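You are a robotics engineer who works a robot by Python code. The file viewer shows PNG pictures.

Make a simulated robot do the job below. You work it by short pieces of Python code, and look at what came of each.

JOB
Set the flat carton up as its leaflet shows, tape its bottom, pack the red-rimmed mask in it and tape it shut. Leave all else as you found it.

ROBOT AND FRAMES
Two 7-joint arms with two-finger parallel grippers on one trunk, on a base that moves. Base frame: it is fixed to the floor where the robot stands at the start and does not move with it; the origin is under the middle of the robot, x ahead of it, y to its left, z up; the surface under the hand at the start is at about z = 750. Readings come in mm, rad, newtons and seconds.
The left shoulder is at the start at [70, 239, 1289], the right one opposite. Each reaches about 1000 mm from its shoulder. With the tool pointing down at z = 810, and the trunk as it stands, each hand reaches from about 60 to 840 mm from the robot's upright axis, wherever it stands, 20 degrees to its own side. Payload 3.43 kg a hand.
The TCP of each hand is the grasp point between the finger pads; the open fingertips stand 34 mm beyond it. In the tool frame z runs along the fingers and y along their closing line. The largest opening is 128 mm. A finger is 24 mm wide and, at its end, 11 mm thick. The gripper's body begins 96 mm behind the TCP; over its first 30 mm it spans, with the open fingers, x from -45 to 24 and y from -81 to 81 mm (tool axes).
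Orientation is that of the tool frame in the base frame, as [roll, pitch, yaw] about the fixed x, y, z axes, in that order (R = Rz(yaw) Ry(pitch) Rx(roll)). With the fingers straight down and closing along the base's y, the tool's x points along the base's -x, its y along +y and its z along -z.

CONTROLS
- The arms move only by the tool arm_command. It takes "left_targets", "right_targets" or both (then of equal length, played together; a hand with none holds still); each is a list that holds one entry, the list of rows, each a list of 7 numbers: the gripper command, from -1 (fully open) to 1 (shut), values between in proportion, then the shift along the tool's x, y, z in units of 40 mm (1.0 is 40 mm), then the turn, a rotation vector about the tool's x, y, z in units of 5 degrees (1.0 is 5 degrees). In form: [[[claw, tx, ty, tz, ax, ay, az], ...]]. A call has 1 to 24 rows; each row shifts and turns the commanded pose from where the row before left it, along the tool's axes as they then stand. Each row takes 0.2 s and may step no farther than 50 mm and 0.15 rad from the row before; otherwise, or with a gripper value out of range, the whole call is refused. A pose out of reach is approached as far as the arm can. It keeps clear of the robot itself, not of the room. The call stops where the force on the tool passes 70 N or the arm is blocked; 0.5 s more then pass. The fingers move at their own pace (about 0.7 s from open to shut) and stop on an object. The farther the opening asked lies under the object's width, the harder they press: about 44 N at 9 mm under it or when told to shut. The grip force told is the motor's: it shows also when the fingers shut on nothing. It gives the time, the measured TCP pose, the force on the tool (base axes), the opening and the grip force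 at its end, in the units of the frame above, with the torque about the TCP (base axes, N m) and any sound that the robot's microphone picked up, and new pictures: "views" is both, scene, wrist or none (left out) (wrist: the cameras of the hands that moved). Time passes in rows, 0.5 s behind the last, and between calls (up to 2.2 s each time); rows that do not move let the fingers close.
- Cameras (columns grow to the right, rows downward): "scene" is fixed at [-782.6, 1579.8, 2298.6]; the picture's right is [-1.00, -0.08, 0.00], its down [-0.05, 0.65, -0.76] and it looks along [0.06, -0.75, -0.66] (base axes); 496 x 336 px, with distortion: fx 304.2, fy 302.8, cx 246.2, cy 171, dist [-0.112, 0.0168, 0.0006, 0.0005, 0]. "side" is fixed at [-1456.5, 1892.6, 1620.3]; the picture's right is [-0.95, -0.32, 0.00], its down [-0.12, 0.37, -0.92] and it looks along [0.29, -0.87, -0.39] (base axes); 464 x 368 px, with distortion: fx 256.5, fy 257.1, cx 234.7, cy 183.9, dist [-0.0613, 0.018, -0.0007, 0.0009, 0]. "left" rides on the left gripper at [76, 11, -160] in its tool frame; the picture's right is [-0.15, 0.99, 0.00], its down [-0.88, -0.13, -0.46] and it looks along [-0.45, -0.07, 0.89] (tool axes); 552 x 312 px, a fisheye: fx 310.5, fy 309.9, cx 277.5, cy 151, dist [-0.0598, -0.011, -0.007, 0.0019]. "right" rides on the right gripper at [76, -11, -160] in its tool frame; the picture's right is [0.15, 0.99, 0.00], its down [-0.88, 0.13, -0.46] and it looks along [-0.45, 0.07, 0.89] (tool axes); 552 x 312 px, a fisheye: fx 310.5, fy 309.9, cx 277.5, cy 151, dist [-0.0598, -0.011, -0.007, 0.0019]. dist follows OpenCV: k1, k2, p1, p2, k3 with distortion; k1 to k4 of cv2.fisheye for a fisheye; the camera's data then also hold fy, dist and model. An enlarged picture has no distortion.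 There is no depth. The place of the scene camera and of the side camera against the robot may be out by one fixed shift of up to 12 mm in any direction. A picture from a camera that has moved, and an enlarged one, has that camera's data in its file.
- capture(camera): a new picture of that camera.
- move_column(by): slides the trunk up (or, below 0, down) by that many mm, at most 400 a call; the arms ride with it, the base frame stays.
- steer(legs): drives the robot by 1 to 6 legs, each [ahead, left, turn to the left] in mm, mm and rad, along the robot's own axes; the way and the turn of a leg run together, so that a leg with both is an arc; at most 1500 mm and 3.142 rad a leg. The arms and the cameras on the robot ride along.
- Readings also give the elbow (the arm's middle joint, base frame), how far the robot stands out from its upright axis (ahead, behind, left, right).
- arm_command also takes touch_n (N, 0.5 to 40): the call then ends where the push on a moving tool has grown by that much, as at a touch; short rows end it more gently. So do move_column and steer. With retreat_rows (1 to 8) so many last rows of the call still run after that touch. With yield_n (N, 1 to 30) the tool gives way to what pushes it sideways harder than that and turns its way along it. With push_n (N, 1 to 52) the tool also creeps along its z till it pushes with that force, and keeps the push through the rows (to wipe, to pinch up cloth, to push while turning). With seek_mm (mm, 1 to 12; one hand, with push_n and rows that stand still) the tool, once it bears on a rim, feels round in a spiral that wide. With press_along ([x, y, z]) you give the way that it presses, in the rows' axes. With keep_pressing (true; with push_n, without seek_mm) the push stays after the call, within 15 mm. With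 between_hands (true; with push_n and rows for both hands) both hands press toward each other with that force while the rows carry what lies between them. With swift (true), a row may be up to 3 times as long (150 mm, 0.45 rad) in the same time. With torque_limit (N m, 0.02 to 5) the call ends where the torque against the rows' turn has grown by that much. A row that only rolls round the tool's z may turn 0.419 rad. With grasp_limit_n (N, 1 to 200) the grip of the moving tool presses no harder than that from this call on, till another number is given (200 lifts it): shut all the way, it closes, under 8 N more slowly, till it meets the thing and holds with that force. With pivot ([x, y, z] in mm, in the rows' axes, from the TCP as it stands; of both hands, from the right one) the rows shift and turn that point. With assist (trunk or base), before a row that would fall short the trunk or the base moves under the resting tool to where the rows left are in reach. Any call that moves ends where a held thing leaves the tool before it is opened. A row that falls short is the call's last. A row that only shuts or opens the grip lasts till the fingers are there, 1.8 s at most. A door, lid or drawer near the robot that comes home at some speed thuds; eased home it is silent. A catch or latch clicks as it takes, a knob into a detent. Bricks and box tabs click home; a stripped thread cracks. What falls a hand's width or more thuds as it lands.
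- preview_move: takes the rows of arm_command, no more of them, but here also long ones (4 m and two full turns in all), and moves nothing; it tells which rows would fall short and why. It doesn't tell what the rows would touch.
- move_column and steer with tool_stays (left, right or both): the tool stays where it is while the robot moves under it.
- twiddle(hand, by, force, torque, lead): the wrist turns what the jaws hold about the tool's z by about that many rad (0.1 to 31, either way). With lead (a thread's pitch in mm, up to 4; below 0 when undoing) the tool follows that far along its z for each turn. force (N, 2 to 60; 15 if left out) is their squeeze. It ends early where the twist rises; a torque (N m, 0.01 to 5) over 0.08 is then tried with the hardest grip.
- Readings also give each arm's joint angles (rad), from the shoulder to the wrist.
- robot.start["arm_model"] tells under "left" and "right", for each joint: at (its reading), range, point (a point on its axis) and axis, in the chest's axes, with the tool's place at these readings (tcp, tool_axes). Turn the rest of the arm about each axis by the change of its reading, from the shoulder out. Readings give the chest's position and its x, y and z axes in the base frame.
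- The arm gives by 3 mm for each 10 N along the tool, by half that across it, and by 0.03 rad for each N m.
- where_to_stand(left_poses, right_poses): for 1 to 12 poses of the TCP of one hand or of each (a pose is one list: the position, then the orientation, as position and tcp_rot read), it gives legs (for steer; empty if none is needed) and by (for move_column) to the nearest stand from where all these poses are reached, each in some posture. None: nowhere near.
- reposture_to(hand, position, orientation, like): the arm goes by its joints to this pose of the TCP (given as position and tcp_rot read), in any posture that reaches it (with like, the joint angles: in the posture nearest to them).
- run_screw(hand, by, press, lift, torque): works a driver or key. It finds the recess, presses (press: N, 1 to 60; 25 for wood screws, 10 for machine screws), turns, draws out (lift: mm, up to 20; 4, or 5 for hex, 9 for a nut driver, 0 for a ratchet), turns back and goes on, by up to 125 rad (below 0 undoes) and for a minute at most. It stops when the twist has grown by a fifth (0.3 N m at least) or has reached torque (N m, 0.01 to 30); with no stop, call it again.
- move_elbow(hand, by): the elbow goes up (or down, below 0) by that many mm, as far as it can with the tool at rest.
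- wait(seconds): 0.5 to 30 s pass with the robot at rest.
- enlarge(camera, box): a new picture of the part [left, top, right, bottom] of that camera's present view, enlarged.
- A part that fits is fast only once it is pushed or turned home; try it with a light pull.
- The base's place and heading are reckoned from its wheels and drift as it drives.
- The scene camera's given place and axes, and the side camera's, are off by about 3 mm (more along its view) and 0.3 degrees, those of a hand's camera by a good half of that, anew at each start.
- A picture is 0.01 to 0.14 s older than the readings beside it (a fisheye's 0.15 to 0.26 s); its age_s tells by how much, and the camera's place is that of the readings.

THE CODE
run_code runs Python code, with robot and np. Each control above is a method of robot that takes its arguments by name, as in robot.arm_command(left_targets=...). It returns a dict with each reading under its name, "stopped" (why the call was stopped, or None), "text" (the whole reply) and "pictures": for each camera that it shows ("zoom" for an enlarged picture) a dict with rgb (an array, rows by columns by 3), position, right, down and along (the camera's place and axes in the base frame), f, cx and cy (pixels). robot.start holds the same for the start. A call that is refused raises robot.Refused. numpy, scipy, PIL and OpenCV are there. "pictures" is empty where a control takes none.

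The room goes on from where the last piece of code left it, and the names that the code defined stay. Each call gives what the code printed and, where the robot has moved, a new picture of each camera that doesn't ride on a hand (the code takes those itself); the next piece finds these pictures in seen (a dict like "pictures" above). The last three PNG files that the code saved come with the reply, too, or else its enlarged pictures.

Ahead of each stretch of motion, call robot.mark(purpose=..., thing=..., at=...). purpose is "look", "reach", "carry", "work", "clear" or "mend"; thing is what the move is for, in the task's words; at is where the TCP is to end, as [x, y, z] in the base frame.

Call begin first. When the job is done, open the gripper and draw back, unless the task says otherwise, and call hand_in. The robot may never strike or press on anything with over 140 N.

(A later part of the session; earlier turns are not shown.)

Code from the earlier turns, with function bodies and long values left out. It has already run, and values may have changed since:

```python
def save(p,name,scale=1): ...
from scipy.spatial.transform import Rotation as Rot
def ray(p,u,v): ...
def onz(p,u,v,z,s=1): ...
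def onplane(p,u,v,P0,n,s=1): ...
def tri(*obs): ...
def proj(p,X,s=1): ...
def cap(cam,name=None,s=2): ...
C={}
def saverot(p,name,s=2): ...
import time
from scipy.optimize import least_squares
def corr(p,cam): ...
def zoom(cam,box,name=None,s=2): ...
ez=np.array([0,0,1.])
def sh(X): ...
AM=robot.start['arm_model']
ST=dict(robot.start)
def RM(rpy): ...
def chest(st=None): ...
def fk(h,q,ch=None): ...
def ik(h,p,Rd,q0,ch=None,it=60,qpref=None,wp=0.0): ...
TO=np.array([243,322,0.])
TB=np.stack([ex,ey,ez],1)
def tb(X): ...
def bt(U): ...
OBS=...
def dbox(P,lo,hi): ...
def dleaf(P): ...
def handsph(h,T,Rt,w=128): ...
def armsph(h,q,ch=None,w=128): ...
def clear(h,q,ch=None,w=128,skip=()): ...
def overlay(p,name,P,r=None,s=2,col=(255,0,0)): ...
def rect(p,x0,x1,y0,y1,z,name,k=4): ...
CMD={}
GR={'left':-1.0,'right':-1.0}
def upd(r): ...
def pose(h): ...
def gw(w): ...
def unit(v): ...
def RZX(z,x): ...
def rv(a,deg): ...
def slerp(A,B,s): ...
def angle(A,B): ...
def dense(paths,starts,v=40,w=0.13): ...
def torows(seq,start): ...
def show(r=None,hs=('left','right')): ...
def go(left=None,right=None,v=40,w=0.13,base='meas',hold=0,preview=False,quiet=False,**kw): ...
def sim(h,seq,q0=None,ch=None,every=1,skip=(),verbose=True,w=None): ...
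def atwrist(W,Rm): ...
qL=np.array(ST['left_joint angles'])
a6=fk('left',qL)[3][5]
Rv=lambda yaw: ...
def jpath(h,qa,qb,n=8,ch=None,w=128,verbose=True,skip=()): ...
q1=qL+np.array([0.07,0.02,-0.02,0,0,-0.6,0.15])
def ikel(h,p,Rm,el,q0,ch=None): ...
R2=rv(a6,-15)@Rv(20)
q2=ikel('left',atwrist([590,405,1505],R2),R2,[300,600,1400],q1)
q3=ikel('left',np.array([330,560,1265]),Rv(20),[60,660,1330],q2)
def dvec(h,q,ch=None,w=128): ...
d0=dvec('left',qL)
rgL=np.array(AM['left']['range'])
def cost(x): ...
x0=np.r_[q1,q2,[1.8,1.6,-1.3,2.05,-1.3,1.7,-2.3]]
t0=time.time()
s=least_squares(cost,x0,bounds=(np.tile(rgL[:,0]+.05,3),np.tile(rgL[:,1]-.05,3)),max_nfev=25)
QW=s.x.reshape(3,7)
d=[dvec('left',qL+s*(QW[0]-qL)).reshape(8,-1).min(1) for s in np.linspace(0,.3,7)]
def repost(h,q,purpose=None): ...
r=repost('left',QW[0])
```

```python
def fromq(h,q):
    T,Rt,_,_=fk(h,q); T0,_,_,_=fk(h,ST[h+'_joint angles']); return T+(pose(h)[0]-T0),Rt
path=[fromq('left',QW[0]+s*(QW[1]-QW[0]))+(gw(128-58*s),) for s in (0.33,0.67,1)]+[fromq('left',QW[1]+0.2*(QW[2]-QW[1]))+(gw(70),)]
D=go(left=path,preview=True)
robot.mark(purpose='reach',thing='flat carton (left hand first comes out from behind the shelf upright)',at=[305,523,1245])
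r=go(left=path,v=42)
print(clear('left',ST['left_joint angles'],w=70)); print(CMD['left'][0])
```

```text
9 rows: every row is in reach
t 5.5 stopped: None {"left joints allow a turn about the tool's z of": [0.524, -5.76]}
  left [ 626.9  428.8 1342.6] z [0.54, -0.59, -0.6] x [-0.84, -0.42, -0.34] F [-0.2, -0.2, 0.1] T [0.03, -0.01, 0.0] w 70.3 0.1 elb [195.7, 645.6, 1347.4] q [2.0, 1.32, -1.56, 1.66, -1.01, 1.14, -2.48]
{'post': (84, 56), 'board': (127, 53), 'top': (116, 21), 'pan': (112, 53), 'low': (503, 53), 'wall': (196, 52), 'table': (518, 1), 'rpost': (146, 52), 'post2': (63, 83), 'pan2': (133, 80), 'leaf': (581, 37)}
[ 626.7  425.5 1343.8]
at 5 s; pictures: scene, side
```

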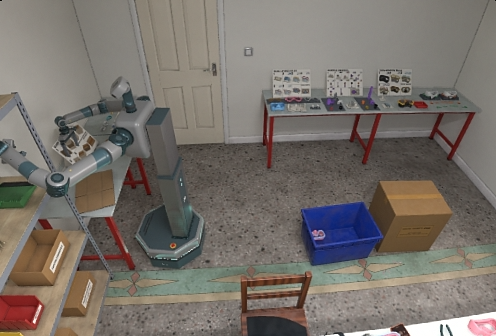

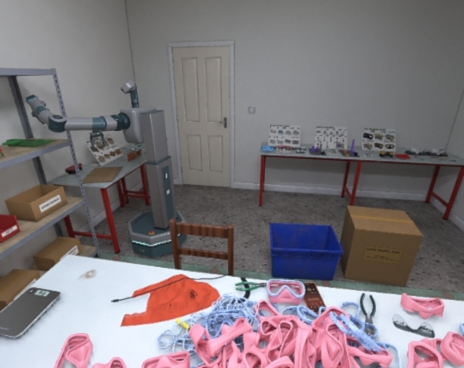

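```python
path=[fromq('left',QW[1]+s*(QW[2]-QW[1]))+(gw(70),) for s in (0.4,0.6,0.8,1.0)]
D=go(left=path,preview=True); Q=sim('left',D['left'],every=2)
if min(min(v[0] for v in clear('left',q,w=70).values()) for q in Q)>30:
    r=go(left=path,v=45)
    print(clear('left',ST['left_joint angles'],w=70)); print(CMD['left'][0])
```

```text
12 rows: every row is in reach
0 [ 602.8  440.6 1333.8] err 0 0.00 elb [ 182.3  651.7 1342.7] [2.01, 1.35, -1.58, 1.66, -1.0, 1.19, -2.41] [('post2', (68, 83)), ('post', (87, 56)), ('pan', (94, 53))]
2 [ 554.6  464.1 1316.3] err 0 0.00 elb [ 149.   660.9 1329.6] [2.04, 1.44, -1.59, 1.71, -0.98, 1.31, -2.25] [('pan', (76, 53)), ('post2', (85, 83)), ('pan2', (89, 50))]
4 [ 502.5  482.9 1298.5] err 0 0.00 elb [ 114.3  667.2 1313.6] [2.07, 1.53, -1.59, 1.77, -0.97, 1.42, -2.07] [('pan', (59, 52)), ('pan2', (60, 50)), ('post', (72, 37))]
6 [ 449.3  499.3 1281.6] err 0 0.00 elb [  80.7  670.1 1296. ] [2.09, 1.62, -1.57, 1.82, -0.96, 1.55, -1.88] [('post2', (60, 37)), ('board', (62, 52)), ('post', (67, 37))]
8 [ 394.9  513.2 1265.5] err 0 0.00 elb [  47.6  669.6 1278. ] [2.09, 1.7, -1.55, 1.87, -0.94, 1.67, -1.71] [('post2', (55, 37)), ('board', (63, 52)), ('pan2', (87, 36))]
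10 [ 339.2  522.3 1251.7] err 0 0.00 elb [  15.   665.9 1261. ] [2.09, 1.79, -1.51, 1.93, -0.92, 1.79, -1.51] [('board', (74, 36)), ('post2', (83, 37)), ('pan2', (114, 36))]
11 [ 311.3  526.8 1244.7] err 0 0.00 elb [  -1.7  662.8 1253.1] [2.08, 1.83, -1.49, 1.96, -0.91, 1.85, -1.43] [('board', (79, 36)), ('post2', (105, 37)), ('post', (135, 37))]
t 8.5 stopped: None {"left joints allow a turn about the tool's z of": [1.571, -5.585]}
  left [ 310.9  523.7 1246. ] z [0.14, -0.53, -0.84] x [-0.28, -0.83, 0.48] F [0.1, -0.7, -0.4] T [0.0, 0.05, 0.01] w 70.3 0.0 elb [1.0, 664.4, 1248.2] q [2.1, 1.83, -1.48, 1.97, -0.9, 1.87, -1.4]
{'post': (137, 37), 'board': (86, 36), 'top': (192, 21), 'pan': (149, 36), 'low': (437, 52), 'wall': (440, 54), 'table': (493, 52), 'rpost': (430, 54), 'post2': (107, 37), 'pan2': (144, 36), 'leaf': (755, 37)}
[ 311.3  526.8 1244.7]
at 8 s; pictures: scene, side
```

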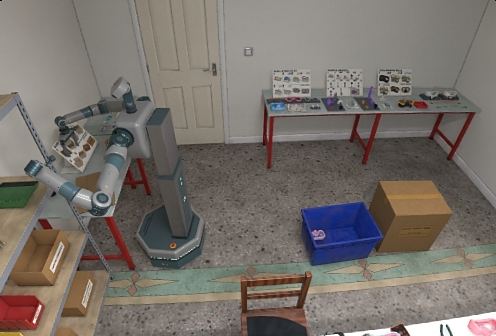

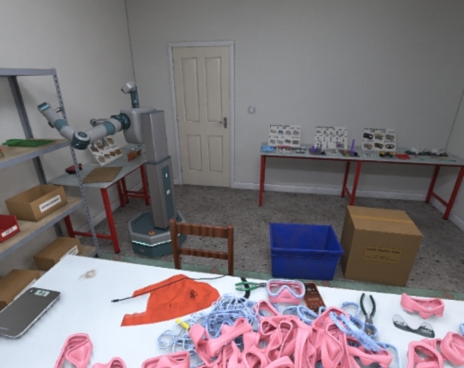

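```python
def chb(x,y,hd,dz=0):
    Rz=rv(ez,hd); return (np.array([x,y,0])+Rz@np.array([8.5,4,1287.5+dz]), Rz@chest(robot.start)[1])
O=np.array([376.3,294,750.5]); sv=np.array([0.4422,-0.8969,0]); tv=np.array([0.8969,0.4422,0]); a_,b_=238.,169.
el=np.radians(25)
RLs=RZX(sv*np.cos(el)-ez*np.sin(el),ez)
def Lstop(s,dz=0): return O+sv*(s+2.3)+ez*(2+12*np.cos(el)+dz)-RLs[:,2]*34
def shiftf(th): x=np.clip((th-25)/60,0,1); return 120*x*x*(3-2*x)
def Rpush(th,pre=0,tiltk=0.8,s0=0):
    t=np.radians(th); extra=max(0,7.4+24*np.tan(t-np.pi/2)) if th>60 else 0
    F=O+sv*(s0+shiftf(th)+extra+a_+b_*np.cos(t))+ez*(b_*np.sin(t)+1)
    al=np.arctan2(b_*np.sin(t),a_+b_*np.cos(t)); dg=sv*np.cos(al)+ez*np.sin(al); al=(al-np.radians(1.7))*tiltk
    Rm=RZX(sv*np.sin(al)-ez*np.cos(al),-sv)
    return F-dg*pre-Rm@np.array([12,0,23.]),Rm
for B in ((-20,-130,12),):
    ch=chb(*B); qL=np.array(ST['left_joint angles']); qR=np.array(ST['right_joint angles'])
    TL,RL_,_,_=fk('left',qL,ch); TR,RR_,_,_=fk('right',qR,ch); print(TL,TR)
    ths=[4,15,30,45,60,75,90,105,120,130]
    Dl=dense({'left':[(Lstop(-60,100),RLs),(Lstop(-10),RLs)]+[(Lstop(shiftf(t)),RLs) for t in ths]},{'left':(TL,RL_)})['left']
    QL=sim('left',Dl,qL,ch,every=3,skip=('table',))
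    Dr=dense({'right':[(Rpush(4)[0]+sv*12+ez*60,Rpush(4)[1],1)]+[Rpush(t) for t in ths]},{'right':(TR,RR_)})['right']
    QR=sim('right',Dr,qR,ch,every=2,skip=('table',))
```

```text
[ 174.   448.8 1249. ] [ 689.8 -107.7  971. ]
0 [ 188.8  441.9 1215.2] err 0 0.00 elb [-164.1  516.7 1245. ] [2.07, 1.86, -1.57, 1.99, -0.91, 1.76, -1.43] [('board', (183, 36)), ('post2', (185, 36)), ('post', (195, 37))]
3 [ 233.3  421.4 1114. ] err 0 0.00 elb [-164.9  516.1 1242.6] [1.98, 1.86, -1.88, 1.98, -0.91, 1.42, -1.53] [('board', (132, 54)), ('post2', (140, 36)), ('post', (147, 37))]
6 [ 277.8  400.8 1012.7] err 0 0.00 elb [-119.5  533.3 1254.9] [1.92, 1.73, -2.24, 1.87, -0.73, 1.09, -1.74] [('post2', (97, 37)), ('board', (98, 56)), ('post', (100, 37))]
9 [322.3 380.2 911.5] err 0 0.00 elb [   6.4  551.5 1272.8] [1.69, 1.4, -2.53, 1.66, -0.05, 0.88, -2.32] [('post', (55, 37)), ('post2', (55, 37)), ('low', (116, 36))]
12 [351.9 343.5 811.1] err 0 0.00 elb [ 100.   532.8 1210.2] [1.29, 1.14, -2.4, 1.47, 0.34, 0.89, -2.65] [('post', (40, 34)), ('post2', (40, 34)), ('low', (42, 34))]
15 [363.7 319.6 777.7] err 0 0.00 elb [ 123.4  520.1 1182.6] [1.19, 1.07, -2.36, 1.42, 0.41, 0.87, -2.71] [('low', (35, 54)), ('post2', (36, 56)), ('post', (38, 29))]
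18 [387.1 272.1 777.7] err 0 0.00 elb [ 142.3  512.2 1176.6] [1.19, 1.02, -2.32, 1.5, 0.45, 0.75, -2.73] [('post2', (13, 56)), ('post', (15, 56)), ('low', (19, 54))]
21 [416.8 211.9 777.7] err 0 0.00 elb [ 169.   497.5 1164.1] [1.18, 0.94, -2.26, 1.56, 0.52, 0.61, -2.76] [('post', (17, 55)), ('post2', (17, 55)), ('low', (21, 54))]
24 [416.8 211.9 777.7] err 0 0.00 elb [ 169.   497.5 1164.1] [1.18, 0.94, -2.26, 1.56, 0.52, 0.61, -2.76] [('post', (17, 55)), ('post2', (17, 55)), ('low', (21, 54))]
0 [ 678.6 -106.3  959.7] err 0 0.00 elb [ 513.4 -401.2 1183.9] [1.29, 0.41, -1.35, 1.39, -1.84, 1.63, -2.08] [('leaf', (74, 36)), ('wall', (192, 78)), ('board', (437, 80))]
2 [ 656.2 -103.5  937. ] err 0 0.00 elb [ 507.2 -407.  1164.6] [1.24, 0.42, -1.34, 1.46, -1.88, 1.62, -1.78] [('leaf', (70, 52)), ('wall', (201, 78)), ('board', (435, 80))]
4 [ 633.9 -100.6  914.3] err 0 0.00 elb [ 500.  -411.2 1144.5] [1.19, 0.42, -1.33, 1.52, -1.92, 1.62, -1.5] [('leaf', (70, 52)), ('wall', (211, 78)), ('board', (438, 80))]
6 [611.5 -97.8 891.6] err 0 0.00 elb [ 491.3 -414.  1123.5] [1.13, 0.42, -1.33, 1.57, -1.97, 1.62, -1.21] [('leaf', (76, 52)), ('wall', (225, 78)), ('post', (424, 83))]
8 [589.1 -95.  869. ] err 0 0.00 elb [ 481.2 -415.5 1101.7] [1.07, 0.42, -1.32, 1.62, -2.02, 1.62, -0.94] [('leaf', (89, 52)), ('wall', (243, 78)), ('post', (404, 83))]
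10 [566.7 -92.2 846.3] err 0 0.00 elb [ 469.2 -416.  1079.1] [1.01, 0.42, -1.3, 1.66, -2.08, 1.63, -0.67] [('leaf', (105, 52)), ('wall', (264, 78)), ('post', (388, 83))]
12 [561.4 -81.4 786.3] err 0 0.00 elb [ 455.4 -401.2 1052.4] [0.94, 0.38, -1.34, 1.55, -2.15, 1.53, -0.7] [('leaf', (85, 78)), ('wall', (268, 78)), ('post', (376, 83))]
14 [554.7 -67.9 839.7] err 0 0.00 elb [ 472.9 -376.1 1076.2] [1.02, 0.33, -1.36, 1.63, -2.15, 1.7, -0.59] [('leaf', (111, 52)), ('wall', (276, 78)), ('post', (345, 83))]
16 [550.9 -60.2 896.2] err 0 0.00 elb [ 489.2 -346.5 1105.5] [1.11, 0.26, -1.38, 1.67, -2.12, 1.88, -0.51] [('leaf', (142, 52)), ('wall', (284, 78)), ('post', (318, 83))]
18 [551.4 -61.2 940.6] err 0 0.00 elb [ 506.6 -317.5 1151.6] [1.24, 0.21, -1.48, 1.67, -2.05, 1.99, -0.42] [('leaf', (163, 52)), ('wall', (289, 78)), ('post', (298, 83))]
20 [520.8   1.  940.6] err 0 0.00 elb [ 499.2 -225.2 1184.3] [1.33, -0.01, -1.66, 1.52, -1.95, 1.99, -0.29] [('leaf', (199, 52)), ('post', (218, 83)), ('post2', (218, 83))]
22 [497.3  48.5 906.7] err 0 0.00 elb [ 468.8 -161.1 1167.9] [1.29, -0.17, -1.74, 1.33, -1.98, 1.98, -0.29] [('post', (164, 21)), ('post2', (164, 21)), ('board', (165, 21))]
at 8 s; pictures: none, as the robot has not moved
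```

```python
def Lstop(s,dz=0): return O+sv*(s+2.3)+tv*(-15-max(s,0)*0.12)+ez*(2+12*np.cos(el)+dz)-RLs[:,2]*34
def Rpush(th,pre=0,tiltk=0.7,s0=0,lean=22):
    t=np.radians(th); extra=max(0,7.4+24*np.tan(t-np.pi/2)) if th>60 else 0
    F=O+sv*(s0+shiftf(th)+extra+a_+b_*np.cos(t))+tv*(-15-shiftf(th)*.12)+ez*(b_*np.sin(t)+1)
    al=np.arctan2(b_*np.sin(t),a_+b_*np.cos(t)); dg=sv*np.cos(al)+ez*np.sin(al); al=(al-np.radians(1.7))*tiltk
    dn=sv*np.sin(al)-ez*np.cos(al); nx=-(sv*np.cos(al)+ez*np.sin(al)); l=np.radians(lean)
    Rm=RZX(dn*np.cos(l)+tv*np.sin(l),nx)
    return F-dg*pre-Rm@np.array([12,0,27.]),Rm
B=(-10,-120,12); ch=chb(*B)
TL,RL_,_,_=fk('left',qL,ch); TR,RR_,_,_=fk('right',qR,ch)
GR0=dict(GR)
Dl=dense({'left':[(Lstop(-60,100),RLs,gw(50)),(Lstop(-10),RLs)]+[(Lstop(shiftf(t)),RLs) for t in ths]},{'left':(TL,RL_)})['left']
QL=sim('left',Dl,qL,ch,every=3,skip=('table',))
Dr=dense({'right':[(Rpush(4)[0]+sv*12+ez*60,Rpush(4)[1],1)]+[Rpush(t) for t in ths]},{'right':(TR,RR_)})['right']
QR=sim('right',Dr,qR,ch,every=2,skip=('table',))
p,Rm=Rpush(4); print([ (p+Rm@np.array([12,y,34])) for y in(-11,11)])
```

```text
0 [ 196.7  450.4 1215.2] err 0 0.00 elb [-155.7  525.9 1244. ] [2.07, 1.86, -1.57, 2.0, -0.91, 1.76, -1.42] [('board', (175, 36)), ('post2', (179, 37)), ('post', (190, 37))]
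3 [ 234.8  425.3 1114. ] err 0 0.00 elb [-163.2  521.9 1238.3] [1.98, 1.88, -1.87, 2.01, -0.91, 1.43, -1.51] [('board', (130, 54)), ('post2', (142, 37)), ('post', (149, 37))]
6 [ 272.9  400.2 1012.7] err 0 0.00 elb [-127.4  537.  1246.8] [1.94, 1.78, -2.24, 1.92, -0.77, 1.09, -1.71] [('board', (103, 56)), ('post2', (108, 37)), ('post', (110, 37))]
9 [311.  375.1 911.5] err 0 0.00 elb [  -7.4  561.1 1271.1] [1.72, 1.45, -2.55, 1.74, -0.11, 0.84, -2.3] [('post', (76, 37)), ('post2', (76, 37)), ('low', (128, 36))]
12 [338.4 336.9 811.1] err 0 0.00 elb [  95.5  546.8 1214.3] [1.29, 1.18, -2.42, 1.55, 0.35, 0.84, -2.7] [('post', (65, 34)), ('post2', (65, 34)), ('low', (66, 34))]
15 [350.2 312.9 777.7] err 0 0.00 elb [ 120.5  534.8 1186.1] [1.19, 1.1, -2.37, 1.51, 0.43, 0.82, -2.77] [('post2', (47, 56)), ('low', (49, 54)), ('post', (63, 29))]
18 [368.  262.6 777.7] err 0 0.00 elb [ 136.4  527.9 1177.9] [1.18, 1.06, -2.33, 1.6, 0.48, 0.69, -2.81] [('post2', (33, 56)), ('post', (34, 56)), ('low', (39, 54))]
21 [390.4 198.9 777.7] err 0 0.00 elb [ 158.6  514.9 1160.6] [1.13, 0.99, -2.24, 1.68, 0.57, 0.53, -2.88] [('post', (43, 54)), ('post2', (43, 54)), ('low', (44, 54))]
24 [390.4 198.9 777.7] err 0 0.00 elb [ 158.6  514.9 1160.6] [1.13, 0.99, -2.24, 1.68, 0.57, 0.53, -2.88] [('post', (43, 54)), ('post2', (43, 54)), ('low', (44, 54))]
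0 [685.7 -98.2 959.9] err 0 0.00 elb [ 520.8 -403.3 1180.7] [1.28, 0.43, -1.34, 1.43, -1.85, 1.6, -2.06] [('leaf', (66, 36)), ('wall', (187, 78)), ('board', (433, 80))]
2 [657.4 -99.2 937.6] err 0 0.00 elb [ 507.9 -430.7 1155.5] [1.21, 0.49, -1.32, 1.59, -1.92, 1.54, -1.74] [('leaf', (72, 52)), ('wall', (208, 78)), ('board', (439, 80))]
4 [ 629.1 -100.2  915.3] err 0 0.00 elb [ 492.4 -452.4 1129.7] [1.12, 0.54, -1.3, 1.74, -2.03, 1.5, -1.42] [('leaf', (76, 52)), ('wall', (234, 78)), ('board', (448, 80))]
6 [ 600.8 -101.3  892.9] err 0 0.00 elb [ 474.6 -467.6 1102. ] [1.03, 0.57, -1.29, 1.86, -2.17, 1.48, -1.1] [('leaf', (87, 52)), ('wall', (263, 78)), ('post', (448, 83))]
8 [ 572.5 -102.3  870.6] err 0 0.00 elb [ 454.2 -476.  1071.6] [0.93, 0.58, -1.28, 1.97, -2.34, 1.49, -0.79] [('leaf', (103, 52)), ('wall', (296, 78)), ('post', (432, 83))]
10 [ 544.2 -103.3  848.3] err 0 0.00 elb [ 430.1 -477.6 1038.3] [0.82, 0.57, -1.27, 2.05, -2.52, 1.53, -0.5] [('leaf', (121, 52)), ('wall', (333, 78)), ('post', (418, 83))]
12 [538.9 -92.5 788.3] err 0 0.00 elb [ 413.1 -466.6 1012.4] [0.75, 0.53, -1.32, 1.94, -2.62, 1.43, -0.51] [('leaf', (103, 52)), ('wall', (337, 78)), ('post', (407, 83))]
14 [532.1 -79.2 841.6] err 0 0.00 elb [ 436.5 -436.5 1026.9] [0.83, 0.47, -1.33, 2.02, -2.6, 1.65, -0.47] [('leaf', (126, 52)), ('wall', (345, 78)), ('post', (381, 83))]
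16 [525.2 -73.3 898. ] err 0 0.00 elb [ 460.2 -402.6 1047.7] [0.92, 0.4, -1.33, 2.09, -2.56, 1.87, -0.43] [('leaf', (160, 52)), ('wall', (355, 78)), ('post', (362, 83))]
18 [517.2 -78.7 942.4] err 0 0.00 elb [ 501.  -373.5 1113.2] [1.13, 0.35, -1.5, 2.14, -2.42, 1.99, -0.27] [('leaf', (189, 52)), ('post', (353, 83)), ('post2', (353, 83))]
20 [485.7 -17.2 942.5] err 0 0.00 elb [ 517.2 -266.8 1169.3] [1.3, 0.11, -1.74, 2.01, -2.26, 1.99, -0.05] [('leaf', (222, 52)), ('post', (286, 83)), ('post2', (286, 83))]
22 [462.3  30.2 908.6] err 0 0.00 elb [ 495.8 -201.1 1155.3] [1.27, -0.05, -1.83, 1.85, -2.26, 1.98, -0.01] [('leaf', (241, 52)), ('post', (244, 83)), ('post2', (244, 83))]
[array([535.8, -80.6, 752.7]), array([554.1, -71.6, 760.9])]
at 8 s; pictures: none, as the robot has not moved
```

```python
for dz in (130,):
    ch=chb(*B,dz)
    TL,RL_,_,_=fk('left',qL,ch); TR,RR_,_,_=fk('right',qR,ch)
    Dl=dense({'left':[(Lstop(-60,100),RLs,gw(50)),(Lstop(-10),RLs)]+[(Lstop(shiftf(t)),RLs) for t in ths]},{'left':(TL,RL_)})['left']
    QL=sim('left',Dl,qL,ch,every=4,skip=('table',))
    k=dict(lean=0,tiltk=0.65)
    Dr=dense({'right':[(Rpush(4,**k)[0]+sv*12+ez*60,Rpush(4,**k)[1],1)]+[Rpush(t,**k) for t in ths]},{'right':(TR,RR_)})['right']
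    QR=sim('right',Dr,qR,ch,every=2,skip=('table',))
```

```text
0 [ 194.   452.2 1343.2] err 0 0.00 elb [-157.6  524.9 1372.8] [2.07, 1.87, -1.57, 2.0, -0.92, 1.77, -1.43] [('post2', (182, 37)), ('post', (193, 37)), ('board', (236, 36))]
4 [ 233.9  425.9 1200. ] err 0 0.00 elb [-166.4  520.  1364.9] [1.97, 1.89, -1.98, 2.0, -0.95, 1.35, -1.6] [('board', (142, 36)), ('post2', (142, 37)), ('post', (150, 37))]
8 [ 273.8  399.6 1056.8] err 0 0.00 elb [ -81.9  550.6 1387.7] [1.93, 1.65, -2.55, 1.82, -0.59, 0.9, -2.02] [('board', (99, 56)), ('post2', (107, 37)), ('post', (109, 37))]
12 [313.7 373.3 913.5] err 0 0.00 elb [  90.5  545.5 1332.4] [1.22, 1.18, -2.42, 1.43, 0.33, 0.92, -2.75] [('post', (74, 37)), ('post2', (74, 37)), ('low', (128, 36))]
16 [345.8 321.9 777.7] err 0 0.00 elb [ 156.3  472.2 1199.5] [0.84, 0.84, -2.28, 1.0, 0.57, 1.06, -2.86] [('low', (52, 54)), ('post2', (53, 56)), ('post', (65, 32))]
20 [360.6 283.4 777.7] err 0 0.00 elb [ 166.3  468.5 1200.6] [0.86, 0.82, -2.26, 1.09, 0.59, 0.96, -2.88] [('post2', (38, 56)), ('post', (43, 56)), ('low', (43, 54))]
24 [390.4 198.9 777.7] err 0 0.00 elb [ 188.7  451.6 1192.5] [0.88, 0.76, -2.21, 1.24, 0.65, 0.76, -2.94] [('post', (43, 54)), ('post2', (43, 54)), ('low', (44, 54))]
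27 [390.4 198.9 777.7] err 0 0.00 elb [ 188.7  451.6 1192.5] [0.88, 0.76, -2.21, 1.24, 0.65, 0.76, -2.94] [('post', (43, 54)), ('post2', (43, 54)), ('low', (44, 54))]
0 [ 686.5  -97.8 1078.2] err 0 0.00 elb [ 521.6 -393.  1307.7] [1.28, 0.41, -1.35, 1.39, -1.85, 1.62, -2.08] [('leaf', (127, 36)), ('wall', (183, 78)), ('board', (428, 80))]
2 [ 659.9  -98.  1032.6] err 0 0.00 elb [ 510.6 -401.4 1276.4] [1.2, 0.42, -1.36, 1.46, -1.91, 1.58, -1.78] [('leaf', (114, 52)), ('wall', (196, 78)), ('board', (424, 80))]
4 [633.2 -98.2 987.1] err 0 0.00 elb [ 497.  -407.  1244.7] [1.11, 0.43, -1.36, 1.5, -1.99, 1.54, -1.51] [('leaf', (107, 52)), ('wall', (212, 78)), ('board', (426, 80))]
6 [606.6 -98.4 941.5] err 0 0.00 elb [ 480.4 -410.2 1212.7] [1.02, 0.43, -1.36, 1.53, -2.07, 1.51, -1.24] [('leaf', (106, 52)), ('wall', (230, 78)), ('post', (424, 83))]
8 [579.9 -98.6 895.9] err 0 0.00 elb [ 460.6 -411.3 1180.8] [0.93, 0.42, -1.36, 1.54, -2.15, 1.48, -0.98] [('leaf', (111, 52)), ('wall', (253, 78)), ('post', (406, 83))]
10 [553.3 -98.8 850.3] err 0 0.00 elb [ 437.4 -410.3 1149.5] [0.83, 0.41, -1.35, 1.52, -2.24, 1.44, -0.74] [('leaf', (119, 52)), ('wall', (279, 78)), ('post', (392, 83))]
12 [548.  -88.1 790.3] err 0 0.00 elb [ 422.1 -385.6 1126.5] [0.78, 0.34, -1.38, 1.36, -2.29, 1.33, -0.78] [('leaf', (99, 78)), ('wall', (282, 78)), ('post', (381, 83))]
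14 [541.2 -74.7 843.5] err 0 0.00 elb [ 438.2 -374.8 1143. ] [0.84, 0.32, -1.39, 1.49, -2.31, 1.51, -0.66] [('leaf', (124, 52)), ('wall', (290, 78)), ('post', (353, 83))]
16 [534.3 -68.8 899.8] err 0 0.00 elb [ 455.  -360.1 1162.6] [0.9, 0.3, -1.41, 1.6, -2.31, 1.7, -0.56] [('leaf', (158, 52)), ('wall', (300, 78)), ('post', (330, 83))]
18 [526.3 -74.3 944.2] err 0 0.00 elb [ 467.5 -344.3 1179.4] [0.96, 0.27, -1.44, 1.68, -2.31, 1.88, -0.48] [('leaf', (187, 52)), ('wall', (313, 78)), ('post', (317, 83))]
20 [494.8 -12.8 944.3] err 0 0.00 elb [ 456.2 -261.3 1174.4] [0.96, 0.07, -1.5, 1.55, -2.34, 1.98, -0.4] [('leaf', (220, 52)), ('post', (242, 83)), ('post2', (242, 83))]
22 [471.4  34.6 910.4] err 0 0.00 elb [ 428.5 -200.6 1163.2] [0.93, -0.08, -1.56, 1.36, -2.39, 1.95, -0.39] [('post', (192, 83)), ('post2', (192, 83)), ('board', (198, 21))]
at 8 s; pictures: none, as the robot has not moved
```

```python
robot.mark(purpose='reach',thing='flat carton',at=[690,-98,1066])
r=robot.move_column(by=100); upd(r); show(r)
r=robot.steer(legs=[[-20,-114,float(np.radians(12))]]); upd(r); show(r)
print(ST['robot x, y, heading'],ST['chest position'],ST['trunk travel left (down, up)'])
PL=cap('left','l.png'); PR=cap('right','r.png')
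```

```text
t 10.4 stopped: None 
  left [ 311.1  525.7 1343.7] z [0.13, -0.53, -0.84] x [-0.28, -0.83, 0.48] F [-0.4, -0.1, 0.2] T [-0.02, -0.01, -0.03] w 70.3 0.0 elb [-1.4, 661.0, 1348.8] q [2.12, 1.83, -1.5, 1.97, -0.9, 1.87, -1.4]
  right [ 698.7 -126.9 1067.1] z [-0.0, -0.0, -1.0] x [-1.0, 0.0, 0.0] F [-0.1, -1.1, 0.5] T [0.02, -0.01, -0.01] w 128.2 0.0 elb [466.3, -376.0, 1292.8] q [1.32, 0.4, -1.35, 1.35, -1.83, 1.63, -2.22]
t 12.4 stopped: None 
  left [ 187.6  466.5 1344.2] z [0.24, -0.5, -0.83] x [-0.11, -0.87, 0.49] F [1.2, 0.5, 0.3] T [0.03, -0.03, 0.02] w 70.3 0.0 elb [-146.3, 531.8, 1349.1] q [2.12, 1.84, -1.5, 1.97, -0.9, 1.87, -1.41]
  right [ 700.3  -91.3 1067.6] z [-0.0, -0.0, -1.0] x [-0.98, -0.21, 0.0] F [-0.7, -0.2, -0.2] T [0.0, 0.0, 0.0] w 128.2 0.0 elb [523.9, -386.4, 1293.4] q [1.32, 0.4, -1.35, 1.35, -1.83, 1.63, -2.22]
[-5.3, -113.5, 0.207] [-4.5, -109.7, 1387.5] [-868.0, 72.0]
at 12 s; pictures: scene, side, l.png, r.png
```

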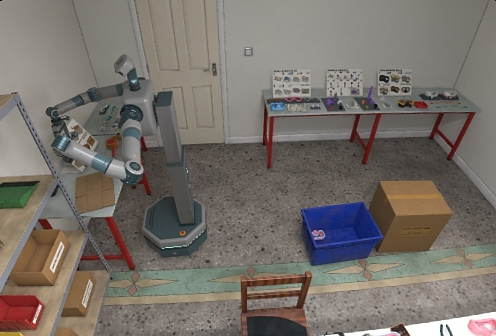

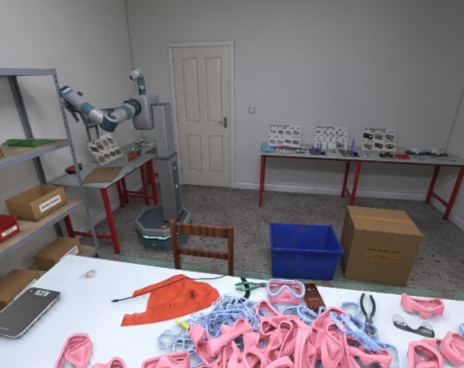

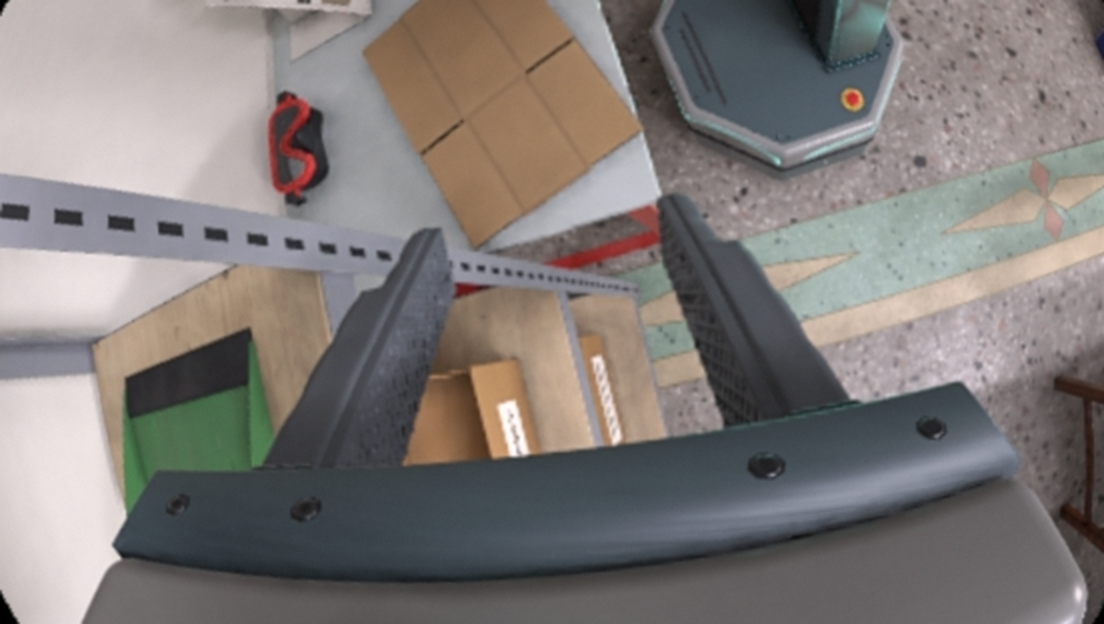

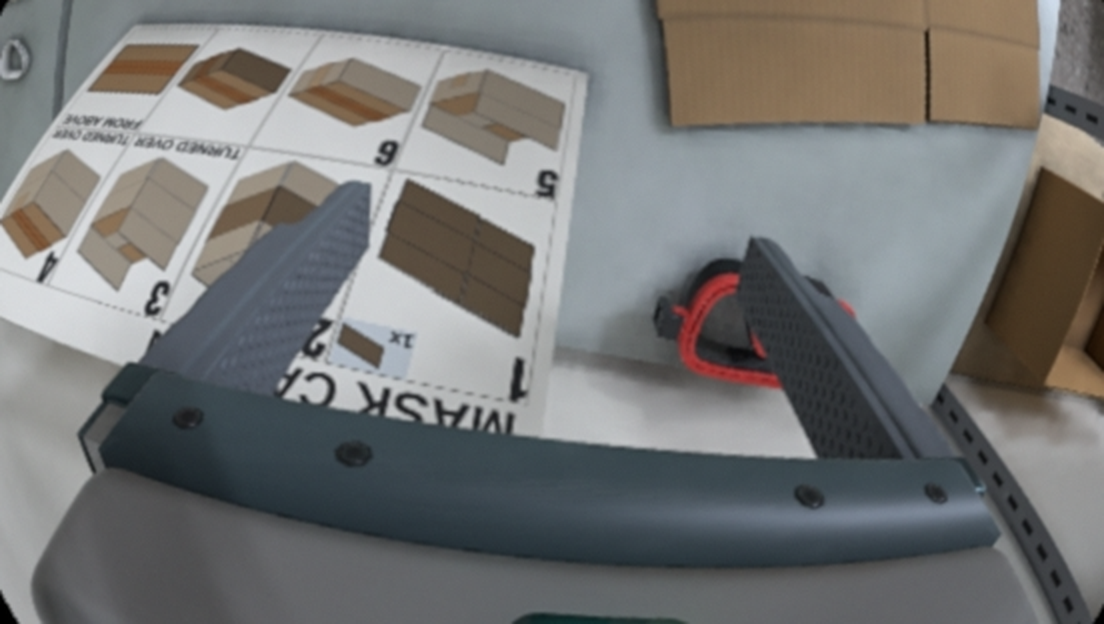

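```python
zl=zoom('left',[170,0,330,130]); zr=zoom('right',[320,0,530,80])
P=np.array(list(C.values()))
overlay(zl,'z1.png',P); overlay(zr,'z2.png',P)
saverot(zoom('right',[0,60,200,190]),'z3.png')
```

```text
at 12 s; pictures: z1.png, z2.png, z3.png
```

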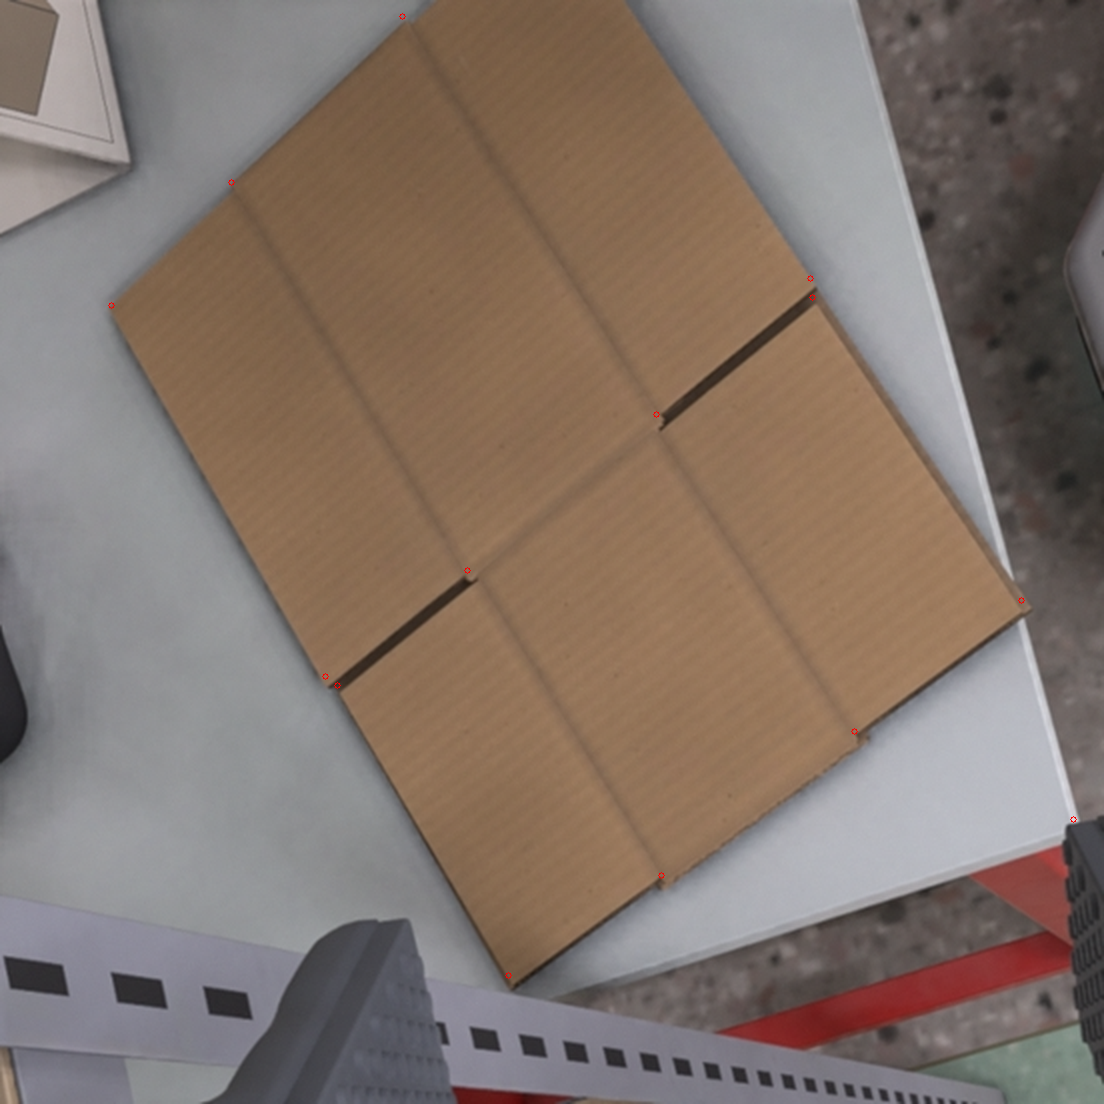

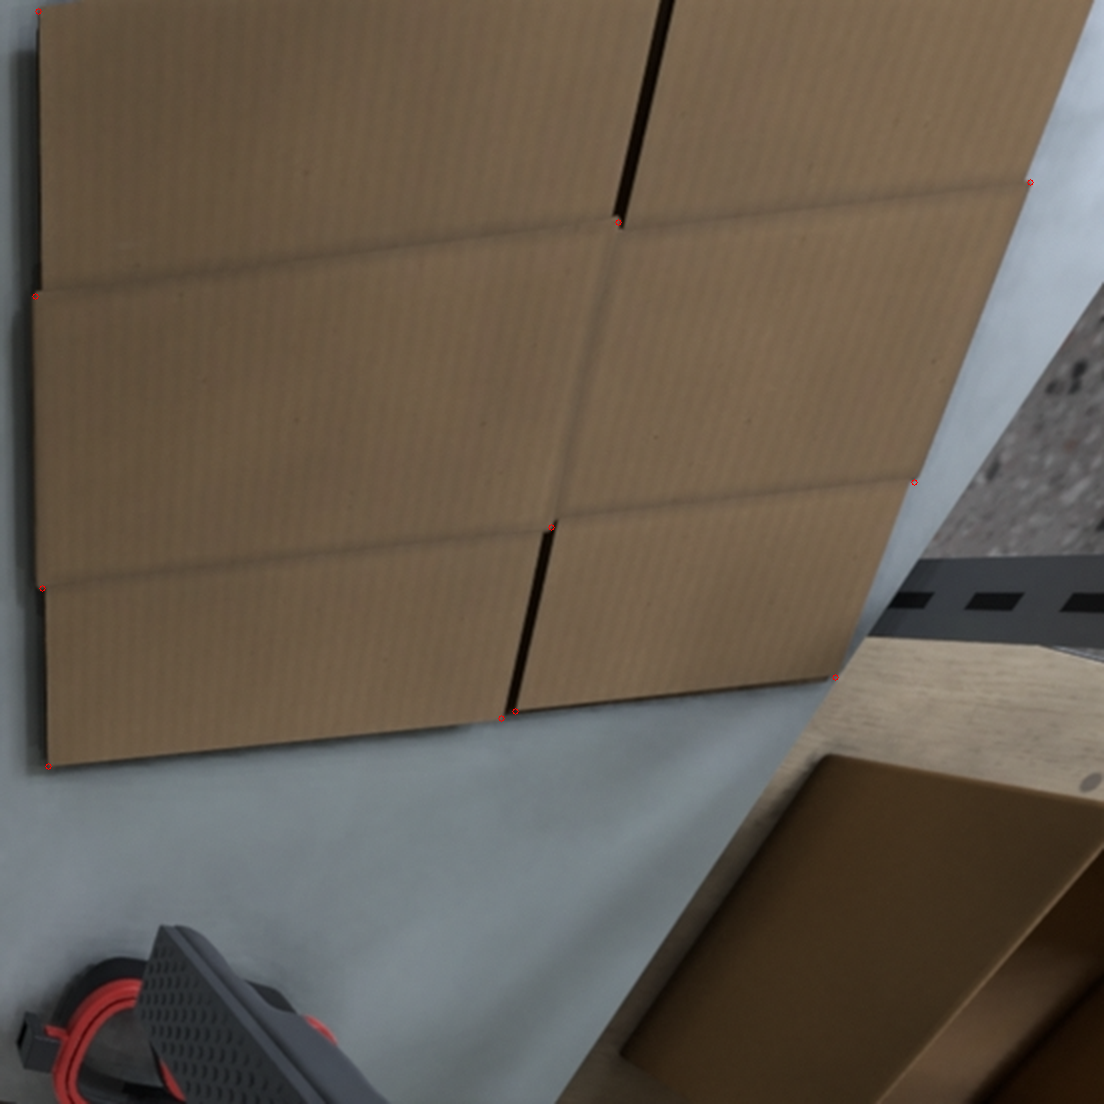

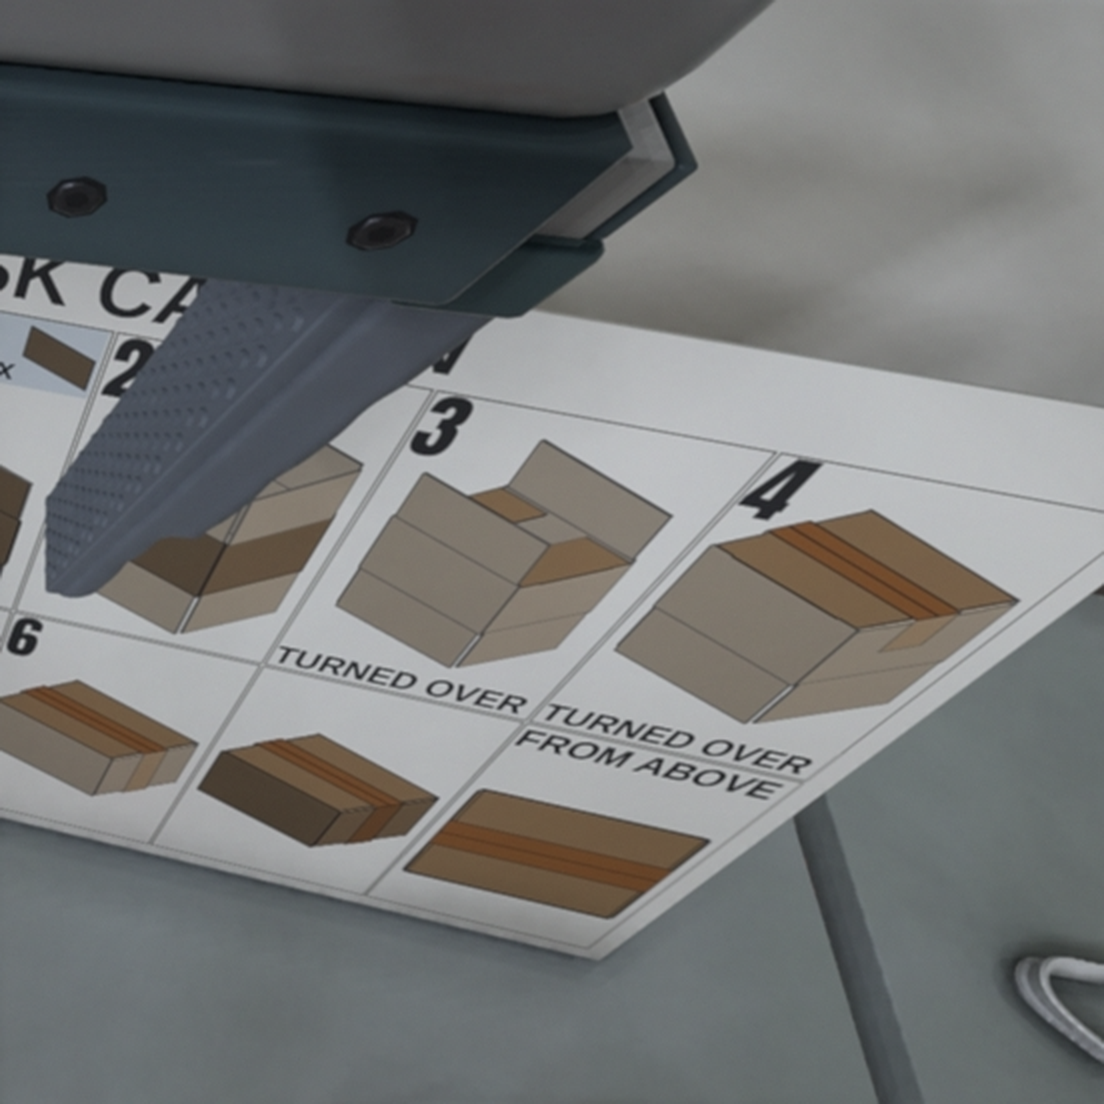

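```python
KW=dict(lean=0,tiltk=0.65)
pr,Rr=Rpush(4,**KW); print(pr,pr+Rr[:,2]*34)
pl0,Rl0=pose('left'); pr0,Rr0=pose('right')
left=[(Lstop(-70,150)-tv*15,RLs,gw(50)),(Lstop(-20,18),RLs)]
right=[(pr+sv*15+ez*90,Rr,1),(pr+sv*12+ez*18,Rr)]
D=go(left=left,right=right,preview=True)
QL=sim('left',D['left'],every=4,skip=('table',)); QR=sim('right',D['right'],every=5,skip=('table',))
robot.mark(purpose='reach',thing='flat carton, its two folded edges',at=Lstop(-20,18).tolist())
r=go(left=left,right=right,v=[45,35])
print(CMD['left'][0],CMD['right'][0])
PL=cap('left','l.png'); PR=cap('right','r.png')
```

```text
[548.  -88.1 790.3] [547.9 -88.1 756.3]
16 rows: every row is in reach
0 [ 197.5  458.4 1309.5] err 0 0.00 elb [-155.4  531.  1341.2] [2.08, 1.86, -1.6, 1.98, -0.92, 1.76, -1.44] [('post2', (179, 37)), ('post', (191, 37)), ('board', (212, 36))]
4 [ 236.9  425.9 1170.7] err 0 0.00 elb [-165.   525.7 1332.5] [1.98, 1.88, -2.01, 1.99, -0.92, 1.34, -1.59] [('board', (138, 36)), ('post2', (140, 37)), ('post', (148, 37))]
8 [ 276.3  393.4 1031.9] err 0 0.00 elb [ -79.   556.2 1358.4] [1.9, 1.63, -2.55, 1.82, -0.49, 0.89, -2.04] [('board', (101, 56)), ('post2', (107, 37)), ('post', (108, 37))]
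12 [314.7 359.5 894.7] err 0 0.00 elb [  88.2  551.  1305.9] [1.25, 1.19, -2.44, 1.49, 0.37, 0.9, -2.75] [('post', (77, 37)), ('post2', (77, 37)), ('low', (115, 36))]
15 [341.4 330.9 795.7] err 0 0.00 elb [ 145.1  507.2 1217.7] [0.97, 0.95, -2.33, 1.21, 0.54, 0.98, -2.86] [('low', (60, 54)), ('post2', (61, 56)), ('post', (65, 33))]
0 [ 688.2  -92.2 1052. ] err 0 0.00 elb [ 520.6 -384.6 1281.7] [1.29, 0.4, -1.36, 1.37, -1.85, 1.62, -2.09] [('leaf', (111, 36)), ('wall', (181, 78)), ('board', (421, 80))]
5 [627.4 -96.4 973.9] err 0 0.00 elb [ 496.6 -407.3 1221.9] [1.12, 0.44, -1.35, 1.54, -1.97, 1.58, -1.43] [('leaf', (104, 52)), ('wall', (215, 78)), ('board', (425, 80))]
10 [ 566.7 -100.7  895.9] err 0 0.00 elb [ 460.4 -420.4 1159.4] [0.94, 0.45, -1.34, 1.64, -2.13, 1.54, -0.81] [('leaf', (127, 52)), ('wall', (265, 78)), ('post', (400, 83))]
15 [553.3 -98.8 808.3] err 0 0.00 elb [ 434.1 -406.4 1119. ] [0.83, 0.41, -1.37, 1.49, -2.24, 1.41, -0.75] [('leaf', (102, 52)), ('wall', (279, 78)), ('post', (392, 83))]
t 17.0 stopped: None {"left joints allow a turn about the tool's z of": [0.873, -5.934], "right joints allow a turn about the tool's z of": [4.189, -2.443]}
  left [342.1 330.3 798.5] z [0.4, -0.82, -0.42] x [0.19, -0.38, 0.91] F [0.6, 0.8, 0.3] T [0.0, 0.01, 0.0] w 50.0 0.0 elb [106.6, 512.2, 1209.9] q [0.82, 1.02, -2.01, 1.23, 0.28, 0.92, -2.71]
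  right [554.3 -98.5 807.9] z [-0.0, -0.0, -1.0] x [-0.44, 0.9, -0.0] F [0.2, 0.1, -0.2] T [0.0, 0.0, 0.02] w 0.0 34.3 elb [435.1, -410.3, 1123.2] q [0.83, 0.41, -1.37, 1.51, -2.24, 1.41, -0.74]
[341.4 330.9 795.7] [553.3 -98.8 808.3]
at 17 s; pictures: scene, side, l.png, r.png
```

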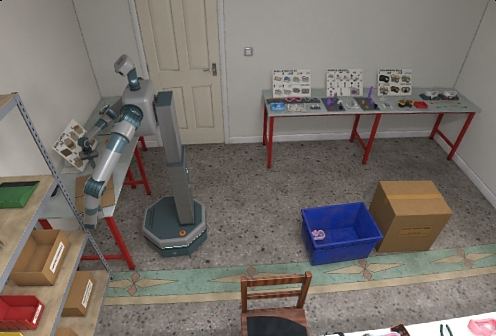

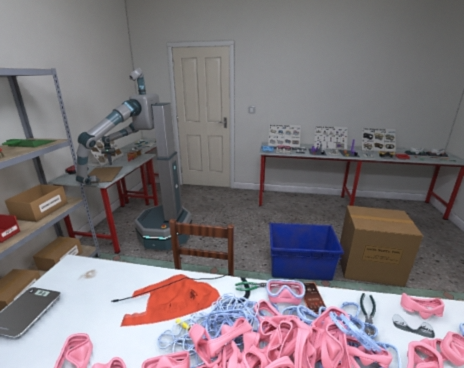

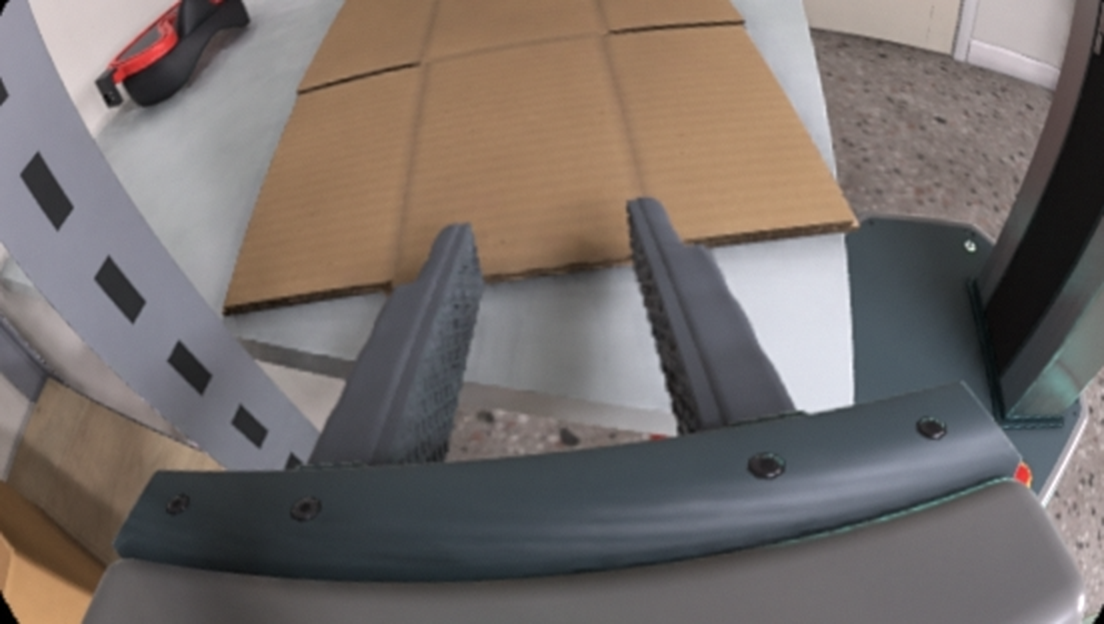

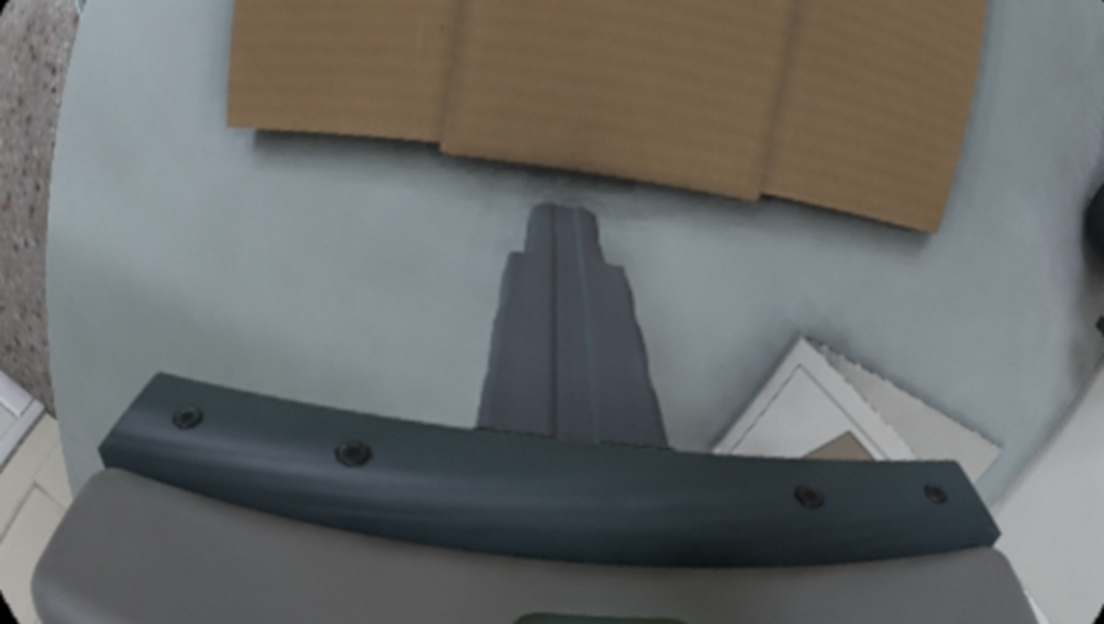

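```python
zl=zoom('left',[170,70,370,170],'z1.png'); zr=zoom('right',[200,50,400,130],'z2.png')
for k in('cl1','cl2','fl','nl'): print(k,C[k],proj(zl,C[k],2))
for k in('cr1','cr2'): print(k,C[k],proj(zr,C[k],2))
p,Rm=pose('left'); print(proj(zl,[p+Rm@np.array([12,y,34]) for y in(-36,-25,25,36)],2))
p,Rm=pose('right'); print(proj(zr,[p+Rm@np.array([12,y,34]) for y in(-11,11)],2))
```

```text
cl1 [329.2 270.6 758.8] [[864.4 573.6]]
cl2 [423.4 317.4 757.7] [[169.4 678.9]]
fl [501.4 350.9 759.6] [[-363.3  723.6]]
nl [252.8 229.8 758. ] [[1458.7  479.4]]
cr1 [505.8 -96.5 766.4] [[114.5 501.9]]
cr2 [605.1 -46.7 765.5] [[943.3 614.5]]
[[299.5 528.6]
 [384.4 516.3]
 [777.9 459.7]
 [866.2 447. ]]
[[343.2 636.5]
 [510.1 660.1]]
at 17 s; pictures: z1.png, z2.png
```

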